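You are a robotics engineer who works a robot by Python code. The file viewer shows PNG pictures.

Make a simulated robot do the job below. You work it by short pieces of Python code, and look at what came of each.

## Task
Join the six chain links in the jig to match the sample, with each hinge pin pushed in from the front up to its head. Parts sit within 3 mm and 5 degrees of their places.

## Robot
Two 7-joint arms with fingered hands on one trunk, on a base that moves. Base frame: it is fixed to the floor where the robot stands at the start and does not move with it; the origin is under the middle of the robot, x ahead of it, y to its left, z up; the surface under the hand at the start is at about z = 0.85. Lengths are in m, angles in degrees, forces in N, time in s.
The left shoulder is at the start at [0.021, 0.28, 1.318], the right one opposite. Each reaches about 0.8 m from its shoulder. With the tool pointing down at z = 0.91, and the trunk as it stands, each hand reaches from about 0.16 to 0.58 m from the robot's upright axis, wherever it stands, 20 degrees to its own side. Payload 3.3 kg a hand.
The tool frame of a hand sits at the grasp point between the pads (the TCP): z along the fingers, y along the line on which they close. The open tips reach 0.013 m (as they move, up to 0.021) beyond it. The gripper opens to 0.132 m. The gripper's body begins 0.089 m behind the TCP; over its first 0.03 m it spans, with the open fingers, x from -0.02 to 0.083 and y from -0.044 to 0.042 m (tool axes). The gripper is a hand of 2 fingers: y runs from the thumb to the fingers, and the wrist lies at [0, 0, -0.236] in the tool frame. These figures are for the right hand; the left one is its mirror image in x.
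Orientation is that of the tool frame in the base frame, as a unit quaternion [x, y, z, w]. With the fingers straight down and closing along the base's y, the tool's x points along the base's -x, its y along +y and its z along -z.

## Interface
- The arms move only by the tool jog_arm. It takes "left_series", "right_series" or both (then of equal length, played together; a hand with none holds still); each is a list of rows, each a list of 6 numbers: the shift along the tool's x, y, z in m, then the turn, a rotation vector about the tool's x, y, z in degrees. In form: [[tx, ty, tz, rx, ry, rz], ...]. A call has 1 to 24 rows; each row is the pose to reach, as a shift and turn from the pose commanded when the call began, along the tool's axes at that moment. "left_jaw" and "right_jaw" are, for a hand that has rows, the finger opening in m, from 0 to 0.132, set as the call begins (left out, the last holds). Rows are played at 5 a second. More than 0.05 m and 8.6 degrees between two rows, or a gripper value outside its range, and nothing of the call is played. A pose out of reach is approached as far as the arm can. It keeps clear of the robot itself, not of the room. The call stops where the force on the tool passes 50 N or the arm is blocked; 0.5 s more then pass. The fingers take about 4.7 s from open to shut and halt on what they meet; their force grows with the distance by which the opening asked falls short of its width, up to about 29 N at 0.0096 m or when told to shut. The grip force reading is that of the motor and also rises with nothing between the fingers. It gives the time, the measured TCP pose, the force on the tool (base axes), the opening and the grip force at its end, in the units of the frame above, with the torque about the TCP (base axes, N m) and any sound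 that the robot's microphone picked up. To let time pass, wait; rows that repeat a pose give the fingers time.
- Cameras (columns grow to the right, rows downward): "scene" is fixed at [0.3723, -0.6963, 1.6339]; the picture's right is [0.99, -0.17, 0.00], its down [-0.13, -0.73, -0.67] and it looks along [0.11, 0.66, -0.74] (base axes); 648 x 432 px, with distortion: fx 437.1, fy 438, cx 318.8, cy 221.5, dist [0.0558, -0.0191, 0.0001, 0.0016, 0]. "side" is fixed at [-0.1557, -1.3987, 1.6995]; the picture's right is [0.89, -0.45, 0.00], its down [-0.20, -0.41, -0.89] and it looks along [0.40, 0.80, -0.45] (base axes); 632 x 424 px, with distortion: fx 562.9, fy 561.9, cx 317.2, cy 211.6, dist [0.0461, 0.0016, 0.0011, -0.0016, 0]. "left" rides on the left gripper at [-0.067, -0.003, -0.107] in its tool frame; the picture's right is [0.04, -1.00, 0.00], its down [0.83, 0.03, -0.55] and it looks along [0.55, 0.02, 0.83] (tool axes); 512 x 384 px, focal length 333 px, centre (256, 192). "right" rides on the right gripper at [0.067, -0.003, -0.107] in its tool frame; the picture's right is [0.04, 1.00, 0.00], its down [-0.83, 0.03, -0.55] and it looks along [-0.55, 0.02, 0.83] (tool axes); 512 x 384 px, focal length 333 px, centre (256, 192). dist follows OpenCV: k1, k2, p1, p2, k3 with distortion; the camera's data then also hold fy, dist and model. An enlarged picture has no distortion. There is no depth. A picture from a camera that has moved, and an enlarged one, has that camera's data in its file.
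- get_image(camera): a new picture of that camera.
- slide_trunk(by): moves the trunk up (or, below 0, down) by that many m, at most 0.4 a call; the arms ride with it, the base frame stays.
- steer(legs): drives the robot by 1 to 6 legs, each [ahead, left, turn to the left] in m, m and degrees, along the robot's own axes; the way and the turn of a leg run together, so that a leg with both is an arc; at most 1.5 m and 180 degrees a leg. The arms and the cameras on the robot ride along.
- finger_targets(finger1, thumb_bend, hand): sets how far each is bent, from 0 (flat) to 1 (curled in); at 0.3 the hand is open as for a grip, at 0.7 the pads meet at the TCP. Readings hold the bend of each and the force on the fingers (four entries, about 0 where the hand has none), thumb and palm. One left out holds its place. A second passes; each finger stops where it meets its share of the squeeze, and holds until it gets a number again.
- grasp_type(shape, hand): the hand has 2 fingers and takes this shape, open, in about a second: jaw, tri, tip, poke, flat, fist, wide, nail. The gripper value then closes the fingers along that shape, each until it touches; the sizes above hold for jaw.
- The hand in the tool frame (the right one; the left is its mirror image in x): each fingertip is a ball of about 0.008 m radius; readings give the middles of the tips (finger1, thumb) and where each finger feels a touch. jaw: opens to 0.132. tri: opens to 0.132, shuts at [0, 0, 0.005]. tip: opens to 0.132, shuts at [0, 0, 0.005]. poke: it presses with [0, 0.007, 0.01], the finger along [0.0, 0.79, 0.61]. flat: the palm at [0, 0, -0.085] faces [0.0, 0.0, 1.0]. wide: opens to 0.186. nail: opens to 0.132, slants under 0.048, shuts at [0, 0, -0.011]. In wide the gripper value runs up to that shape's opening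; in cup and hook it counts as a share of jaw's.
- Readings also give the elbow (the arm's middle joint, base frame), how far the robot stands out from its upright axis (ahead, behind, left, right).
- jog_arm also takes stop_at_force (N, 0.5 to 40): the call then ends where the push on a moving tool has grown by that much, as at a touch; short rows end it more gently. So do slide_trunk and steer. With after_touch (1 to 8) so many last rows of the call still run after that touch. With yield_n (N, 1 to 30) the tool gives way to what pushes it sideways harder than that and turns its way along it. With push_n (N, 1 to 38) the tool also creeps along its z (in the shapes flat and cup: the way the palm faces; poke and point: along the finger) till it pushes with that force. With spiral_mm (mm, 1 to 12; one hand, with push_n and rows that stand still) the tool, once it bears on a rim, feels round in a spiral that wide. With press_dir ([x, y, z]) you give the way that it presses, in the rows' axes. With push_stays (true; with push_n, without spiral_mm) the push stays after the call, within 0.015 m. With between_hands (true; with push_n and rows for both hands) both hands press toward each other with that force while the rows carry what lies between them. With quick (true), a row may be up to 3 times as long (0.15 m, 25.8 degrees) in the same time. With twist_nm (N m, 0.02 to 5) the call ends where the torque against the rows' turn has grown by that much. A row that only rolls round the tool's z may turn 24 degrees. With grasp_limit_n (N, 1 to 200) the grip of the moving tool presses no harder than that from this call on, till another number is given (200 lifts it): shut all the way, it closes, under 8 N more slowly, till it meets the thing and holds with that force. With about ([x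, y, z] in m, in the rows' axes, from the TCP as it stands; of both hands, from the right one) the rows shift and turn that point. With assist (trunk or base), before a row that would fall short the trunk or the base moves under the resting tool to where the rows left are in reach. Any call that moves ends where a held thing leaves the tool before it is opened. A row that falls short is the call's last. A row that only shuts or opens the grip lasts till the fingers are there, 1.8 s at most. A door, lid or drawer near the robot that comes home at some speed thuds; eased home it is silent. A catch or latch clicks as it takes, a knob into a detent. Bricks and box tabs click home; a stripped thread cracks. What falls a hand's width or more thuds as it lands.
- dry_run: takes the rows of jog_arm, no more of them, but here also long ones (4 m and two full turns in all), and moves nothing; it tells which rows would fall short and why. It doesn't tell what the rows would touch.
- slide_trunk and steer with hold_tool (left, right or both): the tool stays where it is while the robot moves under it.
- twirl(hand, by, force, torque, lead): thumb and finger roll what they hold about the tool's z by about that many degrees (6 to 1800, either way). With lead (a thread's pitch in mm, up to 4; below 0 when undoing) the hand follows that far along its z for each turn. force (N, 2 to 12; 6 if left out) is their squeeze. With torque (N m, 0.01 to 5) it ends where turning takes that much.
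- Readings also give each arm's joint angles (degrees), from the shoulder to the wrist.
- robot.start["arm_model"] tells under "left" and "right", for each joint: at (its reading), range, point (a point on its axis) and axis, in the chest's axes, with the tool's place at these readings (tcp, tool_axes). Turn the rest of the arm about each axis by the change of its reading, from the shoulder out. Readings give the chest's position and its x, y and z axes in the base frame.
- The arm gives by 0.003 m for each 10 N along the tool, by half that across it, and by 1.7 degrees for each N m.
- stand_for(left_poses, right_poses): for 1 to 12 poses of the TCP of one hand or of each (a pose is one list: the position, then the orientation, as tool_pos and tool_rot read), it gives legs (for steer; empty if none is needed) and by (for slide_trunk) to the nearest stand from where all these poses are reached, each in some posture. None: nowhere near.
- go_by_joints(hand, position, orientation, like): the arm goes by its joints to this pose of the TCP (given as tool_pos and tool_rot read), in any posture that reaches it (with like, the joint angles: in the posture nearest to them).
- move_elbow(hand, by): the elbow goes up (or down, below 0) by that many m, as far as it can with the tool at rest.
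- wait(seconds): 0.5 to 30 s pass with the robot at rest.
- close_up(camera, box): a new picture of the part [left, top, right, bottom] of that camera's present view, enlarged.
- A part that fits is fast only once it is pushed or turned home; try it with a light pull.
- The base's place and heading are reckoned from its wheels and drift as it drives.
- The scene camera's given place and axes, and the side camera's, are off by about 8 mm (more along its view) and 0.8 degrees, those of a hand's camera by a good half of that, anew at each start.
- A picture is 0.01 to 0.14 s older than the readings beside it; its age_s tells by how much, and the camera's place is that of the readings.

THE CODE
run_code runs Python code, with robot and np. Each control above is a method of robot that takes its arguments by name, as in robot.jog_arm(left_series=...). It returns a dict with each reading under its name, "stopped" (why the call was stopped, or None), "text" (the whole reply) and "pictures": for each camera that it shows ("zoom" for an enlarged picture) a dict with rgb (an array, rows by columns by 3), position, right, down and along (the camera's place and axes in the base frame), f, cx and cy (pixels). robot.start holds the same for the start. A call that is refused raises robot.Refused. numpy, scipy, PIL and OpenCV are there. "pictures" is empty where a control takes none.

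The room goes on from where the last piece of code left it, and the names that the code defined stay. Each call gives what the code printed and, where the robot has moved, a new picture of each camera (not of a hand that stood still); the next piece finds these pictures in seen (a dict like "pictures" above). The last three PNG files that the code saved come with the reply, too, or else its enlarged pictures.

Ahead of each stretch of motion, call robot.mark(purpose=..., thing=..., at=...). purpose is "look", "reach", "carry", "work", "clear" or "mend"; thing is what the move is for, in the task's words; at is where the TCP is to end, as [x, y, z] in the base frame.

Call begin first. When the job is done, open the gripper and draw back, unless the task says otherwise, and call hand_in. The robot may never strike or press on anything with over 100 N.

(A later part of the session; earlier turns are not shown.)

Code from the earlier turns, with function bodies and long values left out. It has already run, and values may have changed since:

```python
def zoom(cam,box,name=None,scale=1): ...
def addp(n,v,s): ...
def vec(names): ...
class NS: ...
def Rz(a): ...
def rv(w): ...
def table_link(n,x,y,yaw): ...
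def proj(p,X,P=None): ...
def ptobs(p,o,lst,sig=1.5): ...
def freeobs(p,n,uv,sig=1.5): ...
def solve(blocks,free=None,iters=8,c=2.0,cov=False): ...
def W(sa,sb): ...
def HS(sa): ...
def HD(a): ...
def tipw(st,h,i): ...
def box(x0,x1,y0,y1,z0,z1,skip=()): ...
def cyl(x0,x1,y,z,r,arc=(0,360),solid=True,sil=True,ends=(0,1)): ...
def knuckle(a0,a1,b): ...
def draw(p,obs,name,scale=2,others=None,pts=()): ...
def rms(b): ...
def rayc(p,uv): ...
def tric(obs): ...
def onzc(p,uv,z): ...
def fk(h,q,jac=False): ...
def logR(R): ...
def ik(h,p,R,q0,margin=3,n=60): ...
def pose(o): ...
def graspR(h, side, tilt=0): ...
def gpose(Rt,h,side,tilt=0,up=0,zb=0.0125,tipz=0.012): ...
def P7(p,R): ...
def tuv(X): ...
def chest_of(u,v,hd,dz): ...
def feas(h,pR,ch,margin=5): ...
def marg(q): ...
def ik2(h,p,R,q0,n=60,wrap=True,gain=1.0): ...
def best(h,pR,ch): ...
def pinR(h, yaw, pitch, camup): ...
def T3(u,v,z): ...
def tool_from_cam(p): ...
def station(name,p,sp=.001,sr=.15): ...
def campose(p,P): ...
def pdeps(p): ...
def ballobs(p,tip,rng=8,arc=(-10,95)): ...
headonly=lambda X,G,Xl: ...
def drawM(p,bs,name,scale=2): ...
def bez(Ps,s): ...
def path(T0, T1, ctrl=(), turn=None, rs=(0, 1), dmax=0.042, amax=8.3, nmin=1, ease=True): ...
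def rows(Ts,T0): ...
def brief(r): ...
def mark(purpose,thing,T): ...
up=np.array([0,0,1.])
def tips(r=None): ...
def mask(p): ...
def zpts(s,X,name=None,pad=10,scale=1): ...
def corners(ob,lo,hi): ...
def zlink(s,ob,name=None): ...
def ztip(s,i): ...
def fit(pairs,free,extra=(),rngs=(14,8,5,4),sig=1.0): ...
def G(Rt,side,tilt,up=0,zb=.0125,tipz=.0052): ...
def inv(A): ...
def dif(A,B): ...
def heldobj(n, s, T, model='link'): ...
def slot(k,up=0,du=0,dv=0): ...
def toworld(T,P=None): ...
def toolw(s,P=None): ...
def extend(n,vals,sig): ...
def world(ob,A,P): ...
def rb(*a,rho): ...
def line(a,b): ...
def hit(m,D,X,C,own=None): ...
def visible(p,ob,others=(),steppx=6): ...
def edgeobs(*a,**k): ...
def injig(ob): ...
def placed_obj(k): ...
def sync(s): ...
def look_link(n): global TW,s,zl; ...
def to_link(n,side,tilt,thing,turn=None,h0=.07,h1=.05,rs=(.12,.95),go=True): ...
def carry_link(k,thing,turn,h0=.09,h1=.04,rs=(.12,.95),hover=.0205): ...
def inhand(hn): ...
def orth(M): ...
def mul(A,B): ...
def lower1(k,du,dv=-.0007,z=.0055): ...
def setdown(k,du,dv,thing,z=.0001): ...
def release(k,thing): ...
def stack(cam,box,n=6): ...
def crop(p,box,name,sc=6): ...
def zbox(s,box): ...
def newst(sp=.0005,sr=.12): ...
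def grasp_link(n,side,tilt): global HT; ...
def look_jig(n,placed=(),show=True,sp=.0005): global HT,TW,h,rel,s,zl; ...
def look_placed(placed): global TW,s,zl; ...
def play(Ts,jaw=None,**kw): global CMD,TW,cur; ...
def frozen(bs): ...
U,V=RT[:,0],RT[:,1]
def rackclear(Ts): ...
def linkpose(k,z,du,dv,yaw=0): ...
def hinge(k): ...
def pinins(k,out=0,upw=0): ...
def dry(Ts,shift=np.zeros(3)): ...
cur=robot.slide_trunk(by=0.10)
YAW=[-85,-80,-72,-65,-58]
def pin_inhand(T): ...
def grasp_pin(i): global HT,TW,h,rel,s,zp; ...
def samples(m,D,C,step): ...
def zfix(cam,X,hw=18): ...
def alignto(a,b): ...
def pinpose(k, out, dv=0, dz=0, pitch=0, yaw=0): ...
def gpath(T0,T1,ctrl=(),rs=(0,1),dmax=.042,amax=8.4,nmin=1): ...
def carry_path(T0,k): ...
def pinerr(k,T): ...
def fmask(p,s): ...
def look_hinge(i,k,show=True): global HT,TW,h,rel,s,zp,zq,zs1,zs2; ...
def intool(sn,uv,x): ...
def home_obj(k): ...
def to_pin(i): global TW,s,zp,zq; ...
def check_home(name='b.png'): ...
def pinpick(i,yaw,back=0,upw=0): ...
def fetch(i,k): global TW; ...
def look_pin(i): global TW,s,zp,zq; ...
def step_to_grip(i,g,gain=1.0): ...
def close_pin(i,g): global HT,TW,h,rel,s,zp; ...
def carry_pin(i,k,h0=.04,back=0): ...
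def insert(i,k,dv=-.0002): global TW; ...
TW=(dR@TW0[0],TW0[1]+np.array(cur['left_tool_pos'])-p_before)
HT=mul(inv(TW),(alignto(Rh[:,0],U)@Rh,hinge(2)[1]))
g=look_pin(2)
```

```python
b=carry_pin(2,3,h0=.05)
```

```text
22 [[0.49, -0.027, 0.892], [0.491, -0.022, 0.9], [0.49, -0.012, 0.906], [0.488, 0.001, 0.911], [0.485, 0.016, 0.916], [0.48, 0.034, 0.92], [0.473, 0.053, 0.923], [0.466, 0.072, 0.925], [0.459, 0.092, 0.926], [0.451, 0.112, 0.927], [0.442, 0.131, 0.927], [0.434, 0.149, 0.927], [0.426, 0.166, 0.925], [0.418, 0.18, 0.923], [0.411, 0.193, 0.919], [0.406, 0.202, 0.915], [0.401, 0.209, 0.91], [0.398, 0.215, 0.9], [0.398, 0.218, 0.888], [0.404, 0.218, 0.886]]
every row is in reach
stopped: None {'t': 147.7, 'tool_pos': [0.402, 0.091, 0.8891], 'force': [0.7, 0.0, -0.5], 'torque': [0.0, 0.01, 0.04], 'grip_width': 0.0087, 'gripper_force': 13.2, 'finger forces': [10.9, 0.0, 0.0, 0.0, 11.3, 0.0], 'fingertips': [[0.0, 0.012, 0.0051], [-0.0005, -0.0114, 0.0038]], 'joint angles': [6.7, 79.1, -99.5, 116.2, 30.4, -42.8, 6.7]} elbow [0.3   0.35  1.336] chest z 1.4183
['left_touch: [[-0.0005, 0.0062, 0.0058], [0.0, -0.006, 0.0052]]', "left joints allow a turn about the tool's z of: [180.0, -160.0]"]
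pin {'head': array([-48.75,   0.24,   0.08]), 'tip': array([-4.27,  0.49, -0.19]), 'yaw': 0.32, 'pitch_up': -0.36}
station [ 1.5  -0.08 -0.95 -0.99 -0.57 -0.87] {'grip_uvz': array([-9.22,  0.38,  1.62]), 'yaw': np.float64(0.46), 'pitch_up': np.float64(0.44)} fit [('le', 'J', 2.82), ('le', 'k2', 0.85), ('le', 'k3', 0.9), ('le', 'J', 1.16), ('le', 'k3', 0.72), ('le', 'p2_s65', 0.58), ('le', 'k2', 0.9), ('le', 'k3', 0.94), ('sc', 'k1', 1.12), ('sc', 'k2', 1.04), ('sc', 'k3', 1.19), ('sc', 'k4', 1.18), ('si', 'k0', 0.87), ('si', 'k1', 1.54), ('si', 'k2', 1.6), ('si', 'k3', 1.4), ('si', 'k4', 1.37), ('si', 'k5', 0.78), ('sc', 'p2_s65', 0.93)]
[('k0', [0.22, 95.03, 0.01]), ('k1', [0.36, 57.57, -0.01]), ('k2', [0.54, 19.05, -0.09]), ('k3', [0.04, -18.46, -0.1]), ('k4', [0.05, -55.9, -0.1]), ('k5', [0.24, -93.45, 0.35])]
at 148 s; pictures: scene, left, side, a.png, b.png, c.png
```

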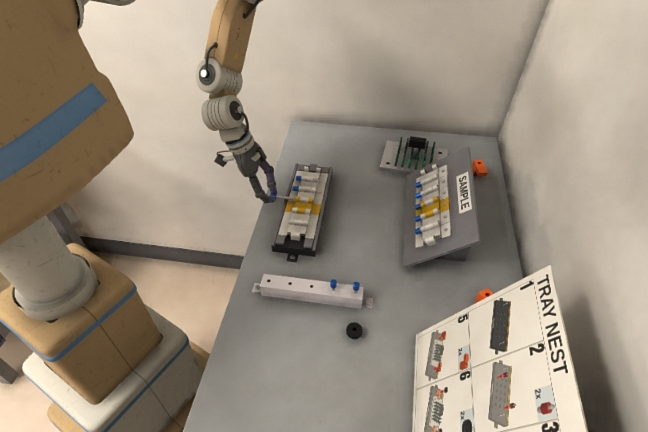

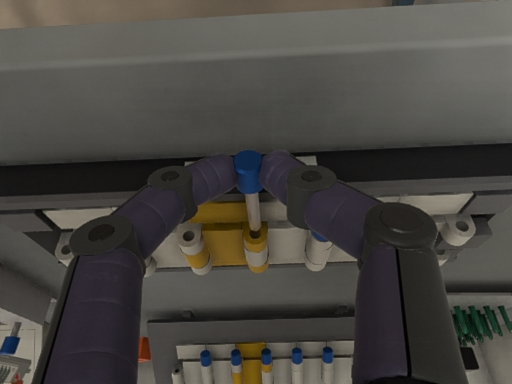

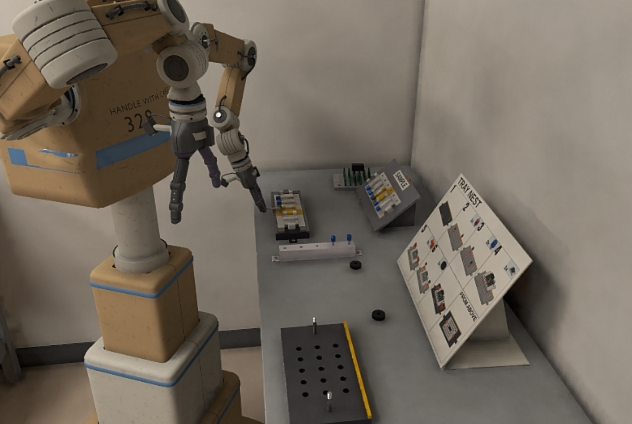

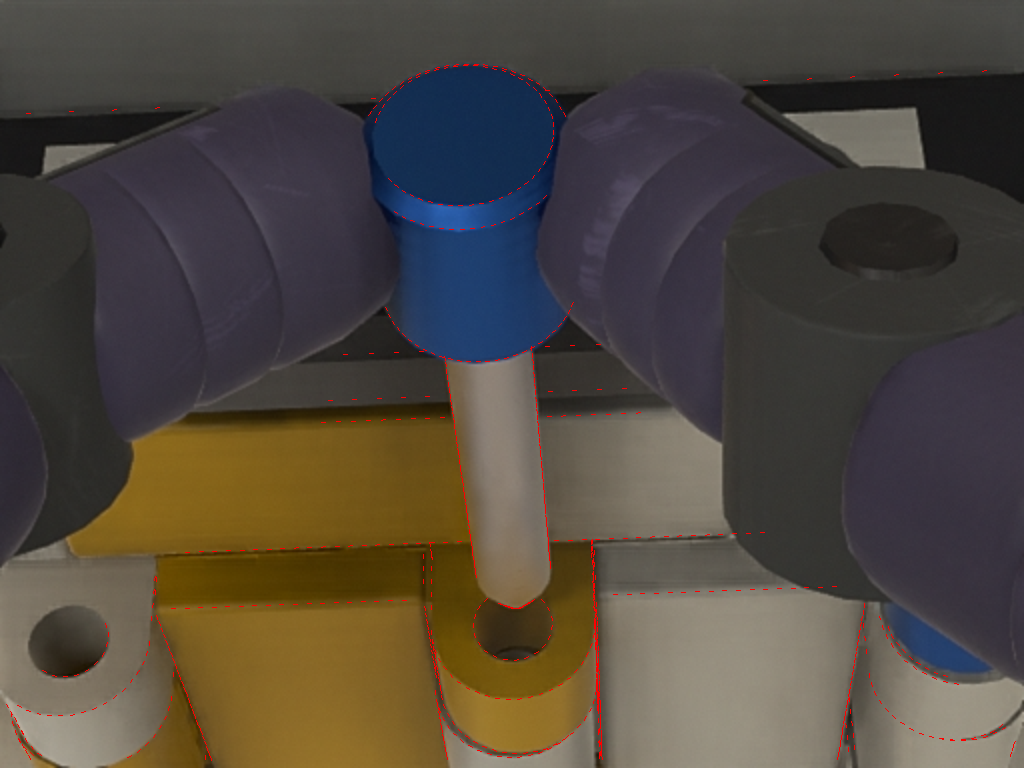

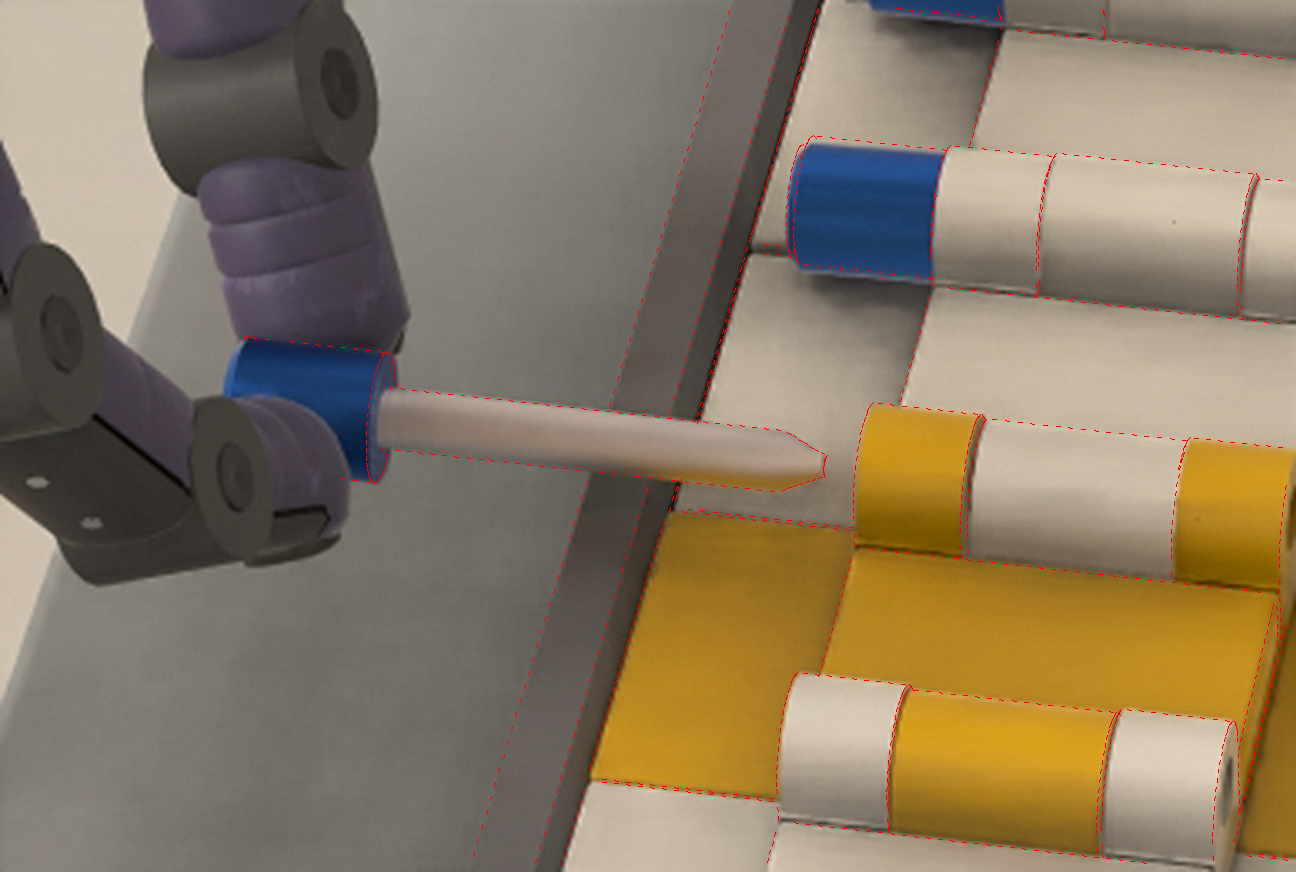

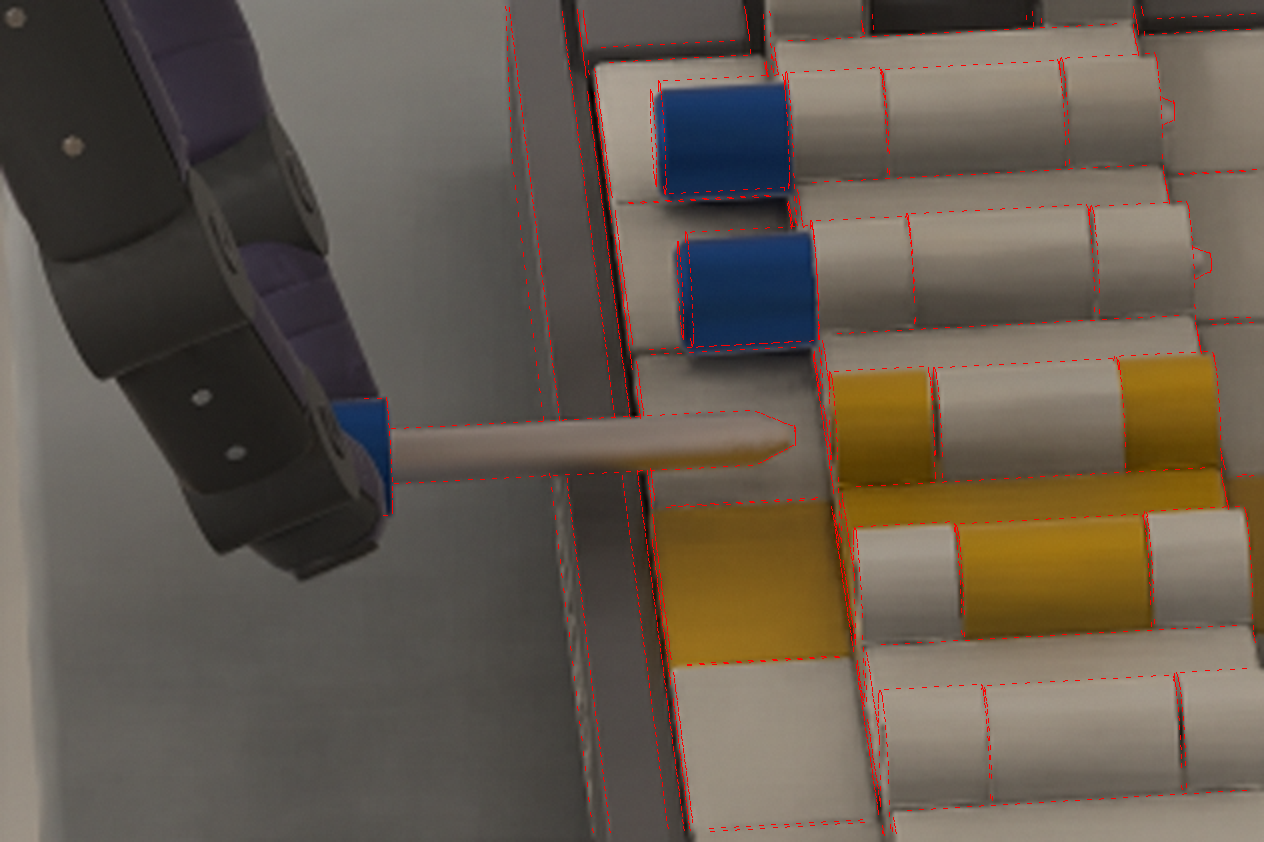

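```python
b=insert(2,3)
```

```text
stopped: None {'t': 150.6, 'tool_pos': [0.4486, 0.0742, 0.8914], 'force': [-2.0, 1.5, 0.2], 'torque': [0.04, 0.04, 0.01], 'grip_width': 0.0076, 'gripper_force': 13.4, 'finger forces': [11.1, 0.1, 0.0, 0.0, 12.0, 0.0], 'fingertips': [[0.0, 0.012, 0.0051], [0.0003, -0.0114, 0.0046]], 'joint angles': [13.8, 81.5, -93.5, 113.3, 12.0, -39.8, 16.8]} elbow [0.308 0.351 1.352] chest z 1.4183
['left_touch: [[-0.0009, 0.0069, 0.0059], [-0.0001, -0.0058, 0.0061]]', "left joints allow a turn about the tool's z of: [190.0, -150.0]"]
force uvz [-2.385   0.7495  0.2   ]
pin {'head': array([-0.06, -0.04,  1.01]), 'tip': array([44.4 , -0.32, -0.16]), 'yaw': -0.36, 'pitch_up': -1.5}
station [-0.01  0.25  0.72 -4.47 -0.65 -4.94] {'grip_uvz': array([-9.17,  0.39,  2.03]), 'yaw': np.float64(0.36), 'pitch_up': np.float64(-0.58)} fit [('le', 'k3', 0.89), ('le', 'J', 0.72), ('le', 'k3', 0.5), ('le', 'k5', 0.82), ('le', 'p2_s66', 0.63), ('le', 'k2', 0.99), ('le', 'k3', 1.29), ('sc', 'k1', 1.33), ('sc', 'k2', 1.15), ('sc', 'k3', 1.5), ('sc', 'k4', 1.08), ('si', 'k0', 0.72), ('si', 'k1', 0.86), ('si', 'k2', 1.25), ('si', 'k3', 1.35), ('si', 'k4', 1.62), ('si', 'k5', 0.77)]
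[('k0', [0.19, 95.01, -0.02]), ('k1', [0.24, 57.39, 0.07]), ('k2', [0.47, 19.37, -0.05]), ('k3', [0.46, -18.48, -0.12]), ('k4', [0.1, -56.26, -0.11]), ('k5', [0.1, -93.93, 0.09])]
at 151 s; pictures: scene, left, side, a.png, b.png, c.png
```

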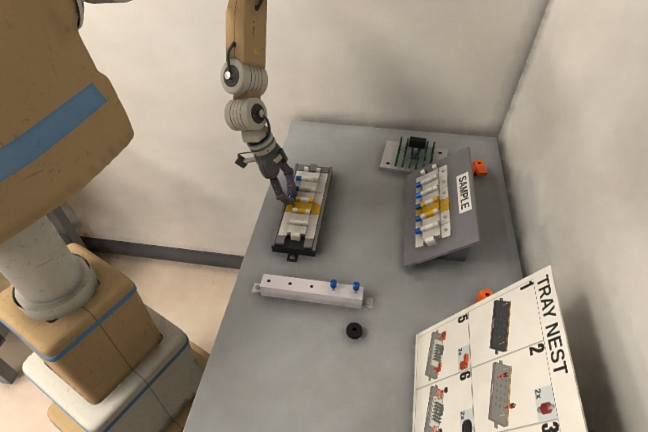

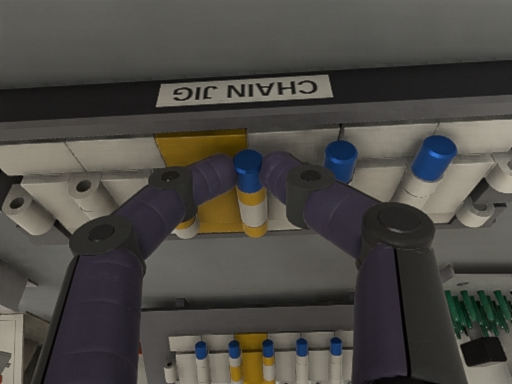

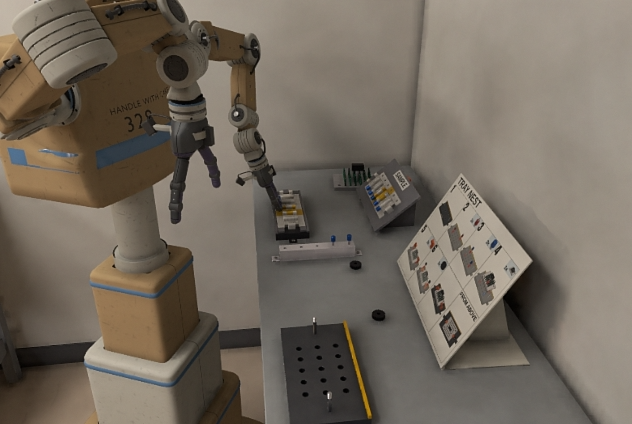

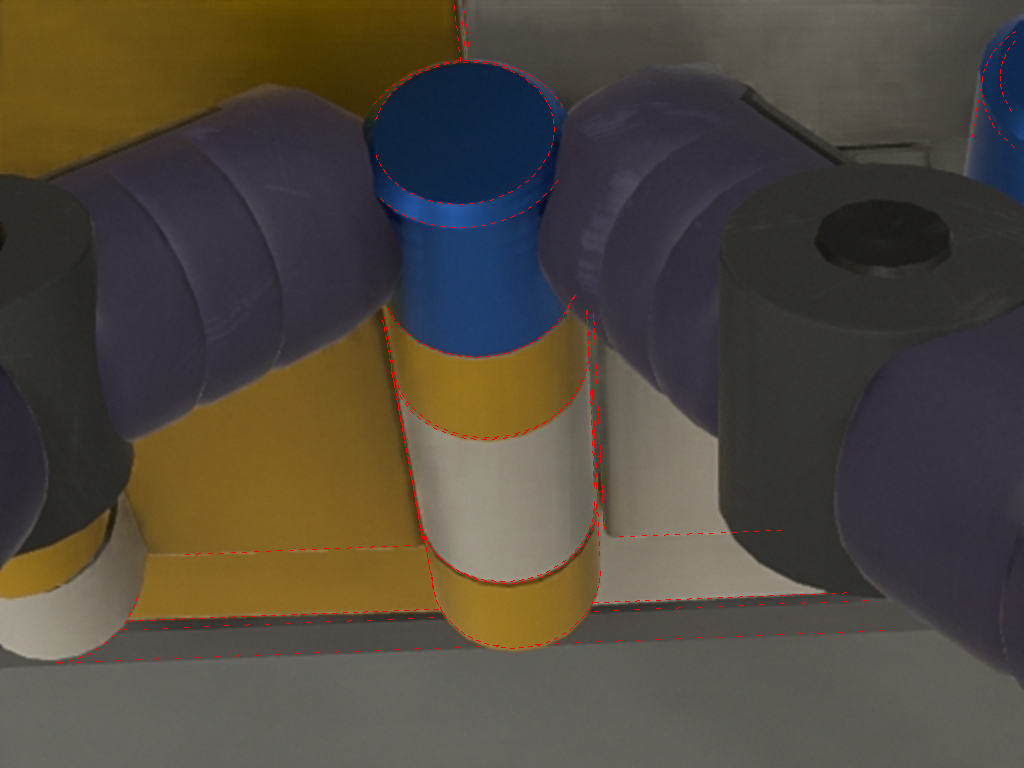

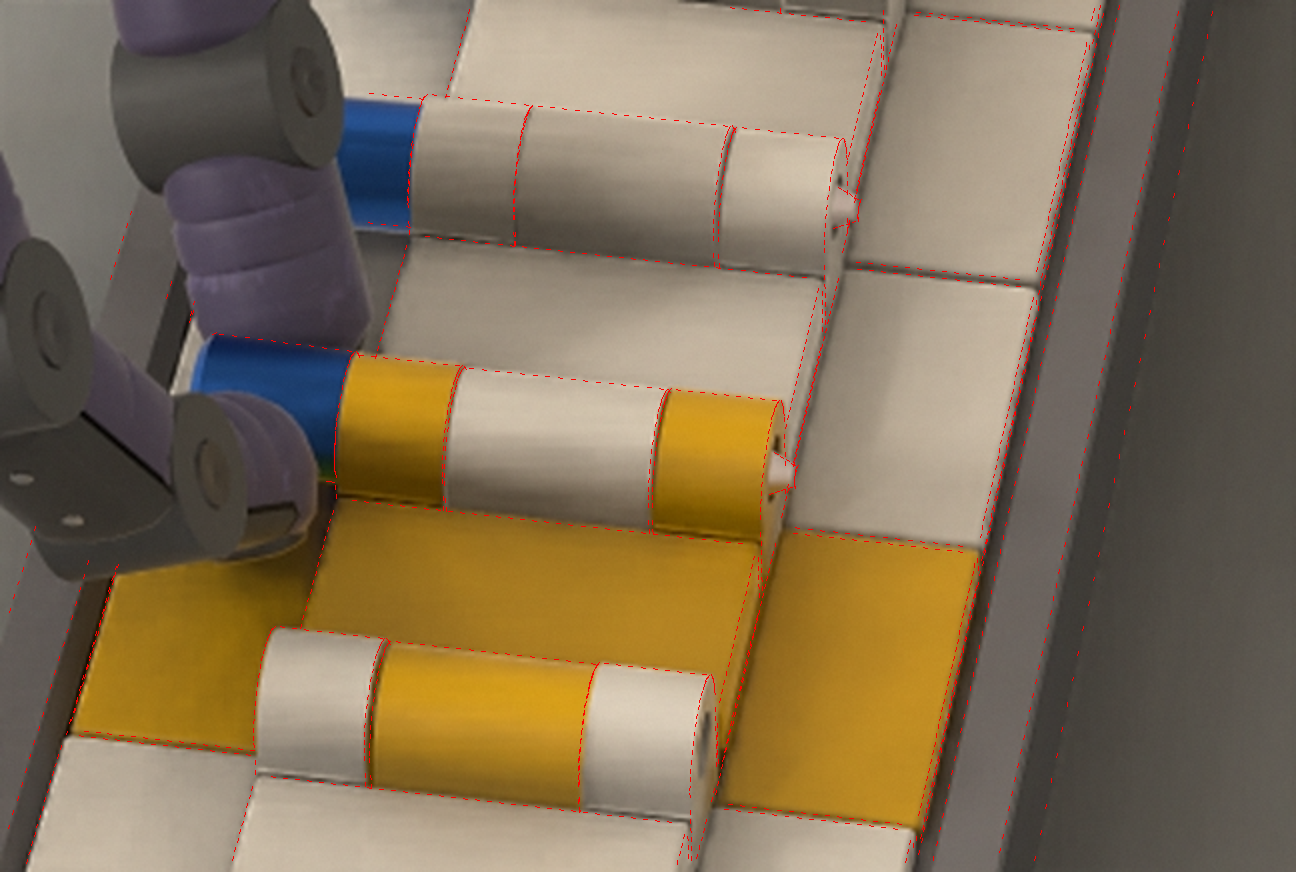

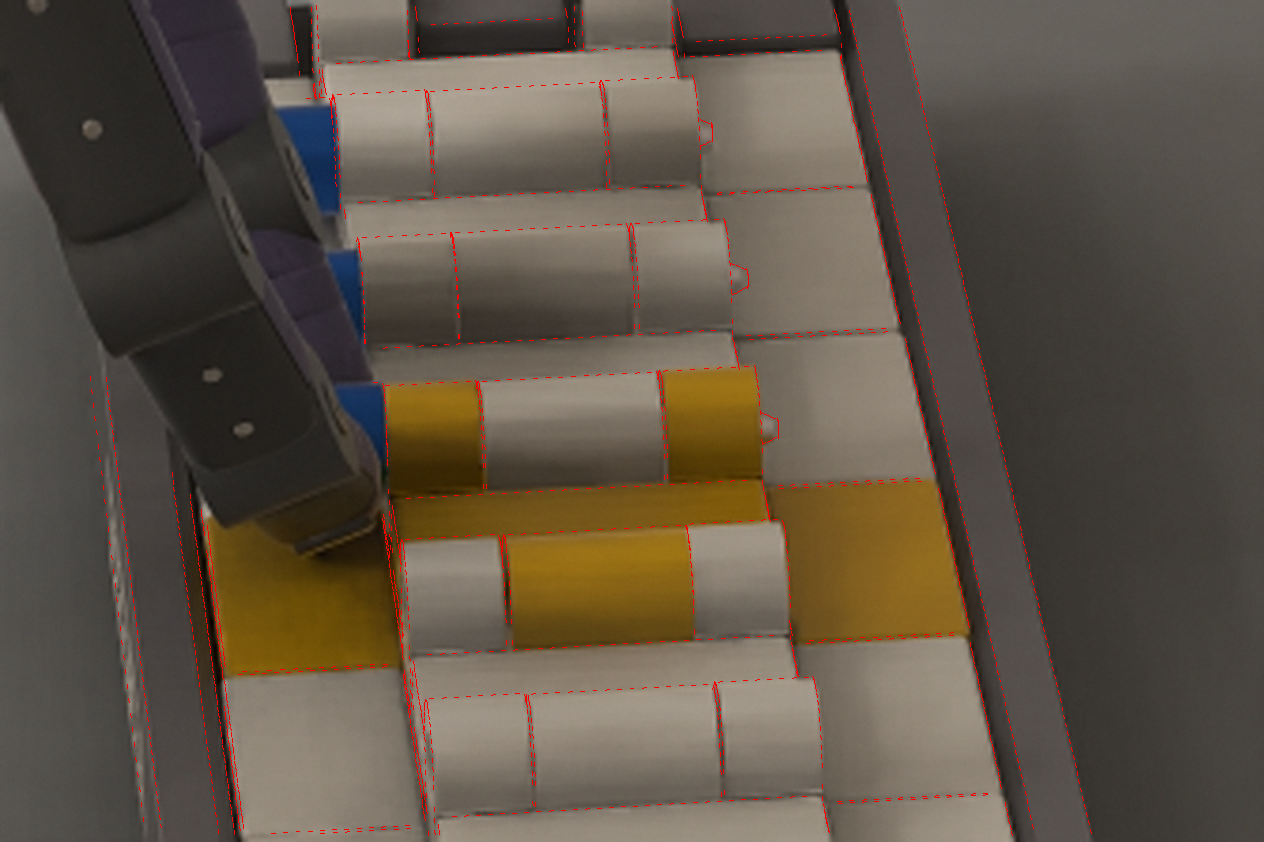

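```python
mark('clear','hinge pin',TW);play([TW],jaw=.022);home_obj(3)
assert cur['left_grip_width']>.018
to_pin(3)
g=pin_inhand(mul(inv(TW),pose('p3')));print(g)
assert abs(g['grip_uvz'][1])<3 and 10<g['grip_uvz'][2]<18
play(path(TW,pinpick(3,YAW[3],back=-.0002),dmax=.007),stop_at_force=5);g=look_pin(3)
```

```text
stopped: None {'t': 151.9, 'tool_pos': [0.4497, 0.0728, 0.8911], 'force': [-2.7, 0.0, 0.2], 'torque': [-0.02, 0.02, 0.03], 'grip_width': 0.0257, 'gripper_force': 0.0, 'finger forces': [0.0, 0.1, 0.0, 0.1, 2.4, 0.0], 'fingertips': [[-0.0002, 0.019, 0.0054], [-0.0005, -0.022, 0.003]], 'joint angles': [13.8, 81.4, -93.4, 113.0, 11.8, -39.5, 17.0]} elbow [0.308 0.351 1.352] chest z 1.4183
['left_mean force: [-2.38, 0.57, 0.02]', 'left_touch: [-, [0.0045, -0.0246, 0.0139]]', "left joints allow a turn about the tool's z of: [190.0, -150.0]"]
21 every row is in reach
stopped: None {'t': 156.6, 'tool_pos': [0.4955, -0.1856, 0.9087], 'force': [-0.7, 1.3, 0.1], 'torque': [0.01, -0.03, -0.01], 'grip_width': 0.0215, 'gripper_force': 0.0, 'finger forces': [0.1, 0.0, 0.0, 0.1, 0.1, 0.1], 'fingertips': [[-0.0002, 0.019, 0.0054], [-0.0001, -0.0201, 0.0058]], 'joint angles': [10.8, 50.7, -69.6, 64.4, 22.3, 32.2, 141.8]} elbow [0.306 0.27  1.223] chest z 1.4193
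["left joints allow a turn about the tool's z of: [360.0, -130.0]"]
station [ 2.57 -0.21 -1.68  1.87  0.92  3.07] [0.13 0.19 0.19 2.01 1.93 1.64] [('RK', 30, 0.82), ('p3', 188, 0.56), ('p4', 88, 0.34), ('RK', 78, 0.38), ('p3', 61, 0.47), ('p4', 49, 0.53)]
{'grip_uvz': array([-8.47, -1.82, 13.73]), 'yaw': np.float64(-0.85), 'pitch_up': np.float64(0.64)}
stopped: None {'t': 157.7, 'tool_pos': [0.4931, -0.1987, 0.9101], 'force': [0.2, -0.5, -0.1], 'torque': [0.03, -0.02, -0.01], 'grip_width': 0.0215, 'gripper_force': 0.0, 'finger forces': [0.0, 0.0, 0.0, 0.0, 0.0, 0.1], 'fingertips': [[-0.0002, 0.019, 0.0054], [-0.0001, -0.0201, 0.0058]], 'joint angles': [12.0, 49.9, -69.9, 65.1, 21.1, 30.5, 141.2]} elbow [0.308 0.265 1.219] chest z 1.4193
["left joints allow a turn about the tool's z of: [360.0, -130.0]"]
station [-0.34  0.28  0.16  0.9  -0.72  3.97] pin [-0.1   0.12 -0.09  6.7  -1.27] [('RK', 31, 1.0), ('p3', 186, 0.54), ('p4', 42, 0.39), ('RK', 75, 0.4), ('p3', 58, 0.46), ('p4', 47, 0.44), ('p3', 184, 0.71), ('p3', 134, 0.61)] {'grip_uvz': array([-9.45,  0.79,  1.19]), 'yaw': np.float64(-0.87), 'pitch_up': np.float64(1.08)}
at 158 s; pictures: scene, left, side, a.png
```

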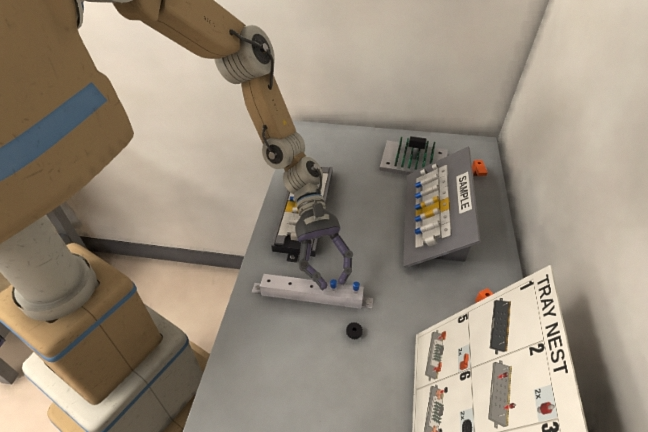

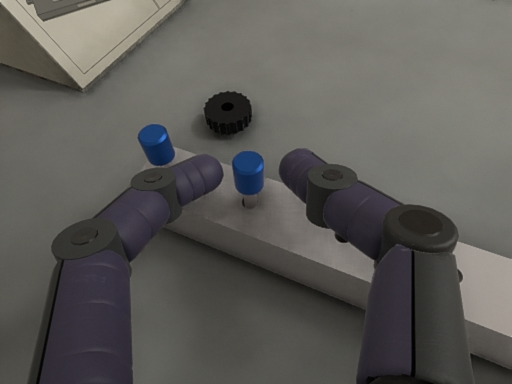

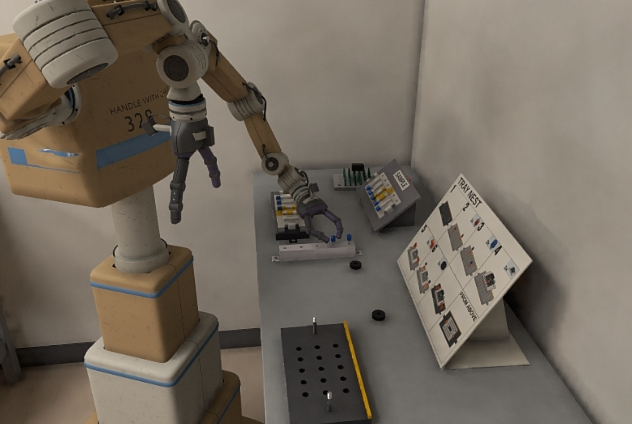

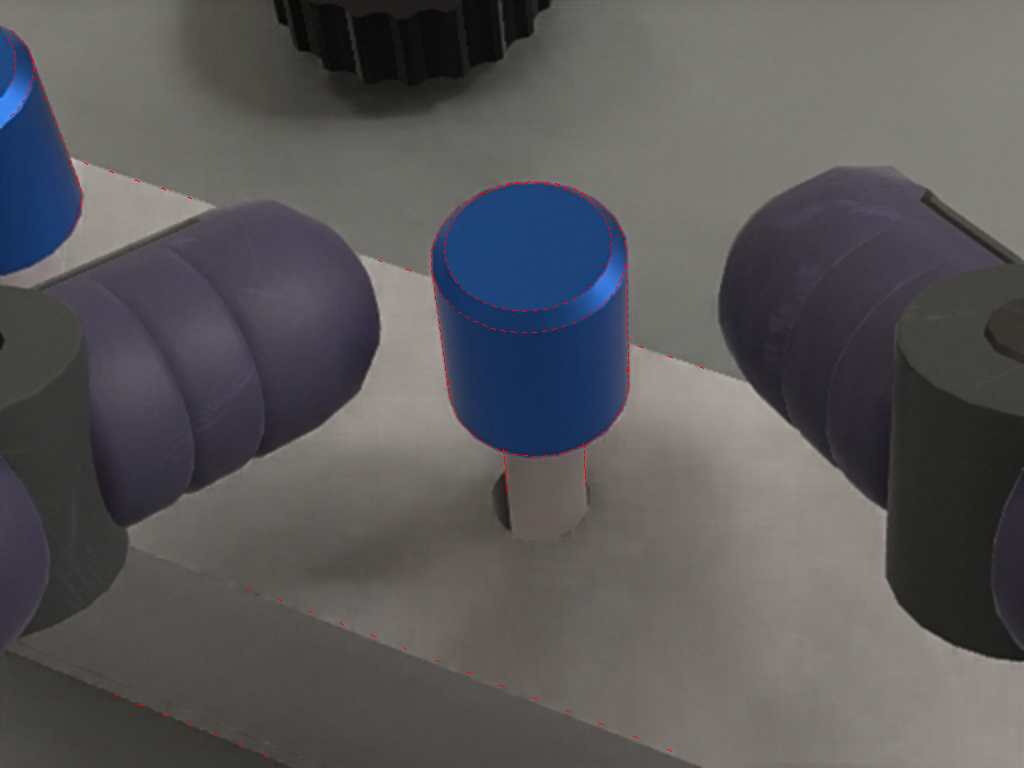

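```python
close_pin(3,g)
def plan_carry(i,k,h0,h1=.065):
    ax=-mul(TW,HT)[0][:,0];Tl=[(TW[0],TW[1]+ax*d) for d in (.008,.022,.038)]
    T1=pinpose(k,.050,dz=.001);Tp=pinpose(k,.056,dz=.003);T0=Tl[-1]
    Ts=Tl+gpath(T0,Tp,ctrl=[T0[1]+up*h0,Tp[1]+up*h1-U*.012],rs=(.02,.9))+[T1]
    tp=np.array([tuv(mul(T,HT)[1]+mul(T,HT)[0][:,0]*.045) for T in Ts]);print(len(Ts),tp[2:].tolist())
plan_carry(3,4,.05)
```

```text
stopped: None {'t': 158.7, 'tool_pos': [0.4933, -0.1985, 0.91], 'force': [0.8, -0.2, 0.9], 'torque': [0.03, -0.01, -0.02], 'grip_width': 0.01, 'gripper_force': 13.5, 'finger forces': [10.2, 0.0, 0.0, 0.0, 10.1, 0.0], 'fingertips': [[0.0, 0.012, 0.0052], [0.0002, -0.0118, 0.0044]], 'joint angles': [12.0, 49.9, -69.9, 65.1, 21.1, 30.5, 141.2]} elbow [0.308 0.265 1.219] chest z 1.4193
['left_mean force: [-0.08, -0.12, 0.32]', 'left_touch: [[-0.0004, 0.0074, 0.0056], [-0.0002, -0.0059, 0.0051]]', "left joints allow a turn about the tool's z of: [360.0, -130.0]"]
{'grip_uvz': array([-9.17,  0.68,  0.67]), 'yaw': np.float64(-0.15), 'pitch_up': np.float64(1.27)} [('p3_s69', 130, 0.55)]
22 [[0.534, -0.028, 0.892], [0.534, -0.023, 0.899], [0.533, -0.013, 0.906], [0.529, -0.001, 0.911], [0.523, 0.013, 0.916], [0.516, 0.028, 0.92], [0.507, 0.044, 0.923], [0.496, 0.061, 0.926], [0.485, 0.078, 0.927], [0.474, 0.095, 0.928], [0.462, 0.111, 0.928], [0.45, 0.126, 0.928], [0.438, 0.139, 0.926], [0.428, 0.151, 0.923], [0.418, 0.161, 0.92], [0.41, 0.168, 0.916], [0.403, 0.173, 0.91], [0.398, 0.177, 0.9], [0.398, 0.18, 0.888], [0.404, 0.18, 0.886]]
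at 159 s; pictures: scene, left, side, a.png
```

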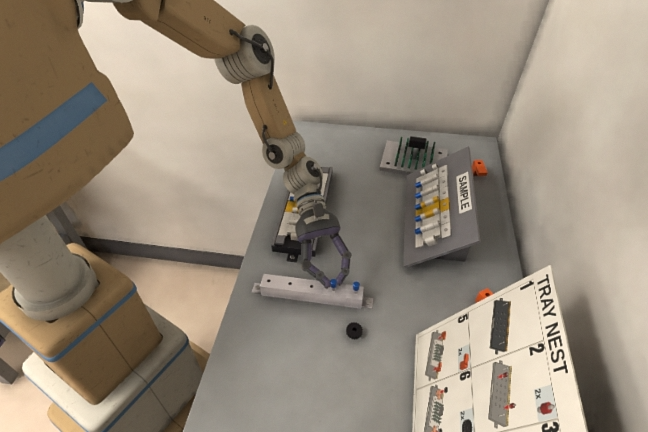

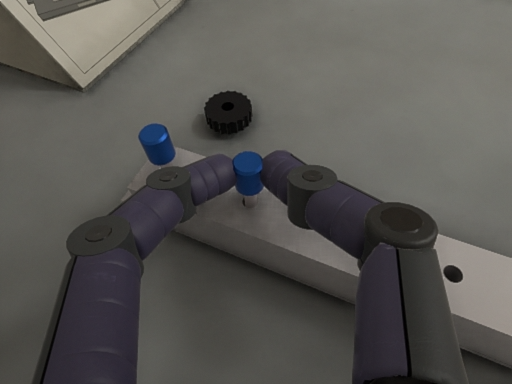

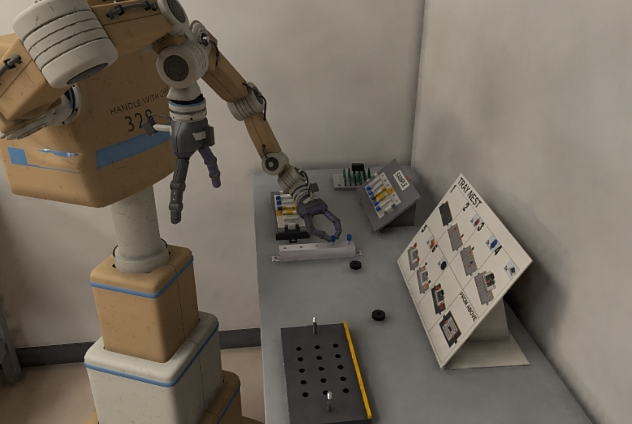

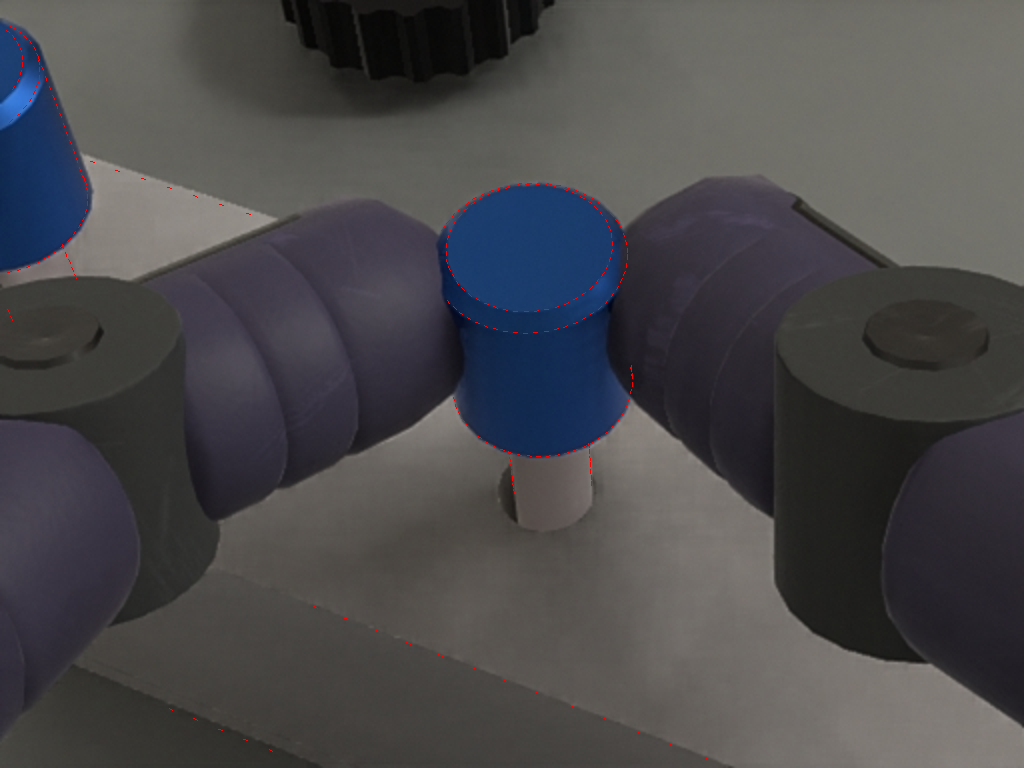

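```python
b=carry_pin(3,4,h0=.05)
```

```text
22 [[0.534, -0.028, 0.892], [0.534, -0.023, 0.899], [0.533, -0.013, 0.906], [0.529, -0.001, 0.911], [0.523, 0.013, 0.916], [0.516, 0.028, 0.92], [0.507, 0.044, 0.923], [0.496, 0.061, 0.926], [0.485, 0.078, 0.927], [0.474, 0.095, 0.928], [0.462, 0.111, 0.928], [0.45, 0.126, 0.928], [0.438, 0.139, 0.926], [0.428, 0.151, 0.923], [0.418, 0.161, 0.92], [0.41, 0.168, 0.916], [0.403, 0.173, 0.91], [0.398, 0.177, 0.9], [0.398, 0.18, 0.888], [0.404, 0.18, 0.886]]
every row is in reach
stopped: None {'t': 163.7, 'tool_pos': [0.388, 0.0567, 0.8912], 'force': [-1.0, 0.4, 0.7], 'torque': [-0.03, -0.01, -0.02], 'grip_width': 0.0101, 'gripper_force': 13.0, 'finger forces': [11.0, 0.0, 0.1, 0.0, 10.7, 0.0], 'fingertips': [[0.0, 0.012, 0.0052], [0.0001, -0.0113, 0.0035]], 'joint angles': [13.9, 75.2, -104.1, 119.7, 29.4, -50.5, 6.3]} elbow [0.305 0.339 1.32 ] chest z 1.4175
['left_touch: [[0.001, 0.007, 0.0051], [-0.0011, -0.0057, 0.0045]]', "left joints allow a turn about the tool's z of: [180.0, -170.0]"]
pin {'head': array([-49.52,   0.01,   1.87]), 'tip': array([-5.05, -0.09,  1.54]), 'yaw': -0.12, 'pitch_up': -0.42}
station [ 0.54 -0.27  0.97 -0.68 -0.94 -3.86] {'grip_uvz': array([-9.13,  0.61,  0.78]), 'yaw': np.float64(-0.07), 'pitch_up': np.float64(0.79)} fit [('le', 'J', 2.67), ('le', 'k3', 0.87), ('le', 'k4', 0.67), ('le', 'J', 1.21), ('le', 'k3', 0.85), ('le', 'k4', 0.7), ('le', 'p3_s70', 0.56), ('le', 'k3', 0.95), ('le', 'k4', 0.81), ('sc', 'k2', 1.14), ('sc', 'k3', 2.34), ('sc', 'k4', 1.43), ('sc', 'k5', 2.08), ('si', 'k1', 0.89), ('si', 'k2', 1.48), ('si', 'k3', 1.47), ('si', 'k4', 1.88), ('si', 'k5', 1.08), ('sc', 'p3_s70', 0.98)]
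[('k0', [0.23, 95.43, 0.03]), ('k1', [0.13, 57.22, -0.13]), ('k2', [0.25, 19.78, -0.13]), ('k3', [0.38, -18.82, -0.09]), ('k4', [0.21, -56.31, -0.04]), ('k5', [0.15, -93.85, -0.23])]
at 164 s; pictures: scene, left, side, a.png, b.png, c.png
```

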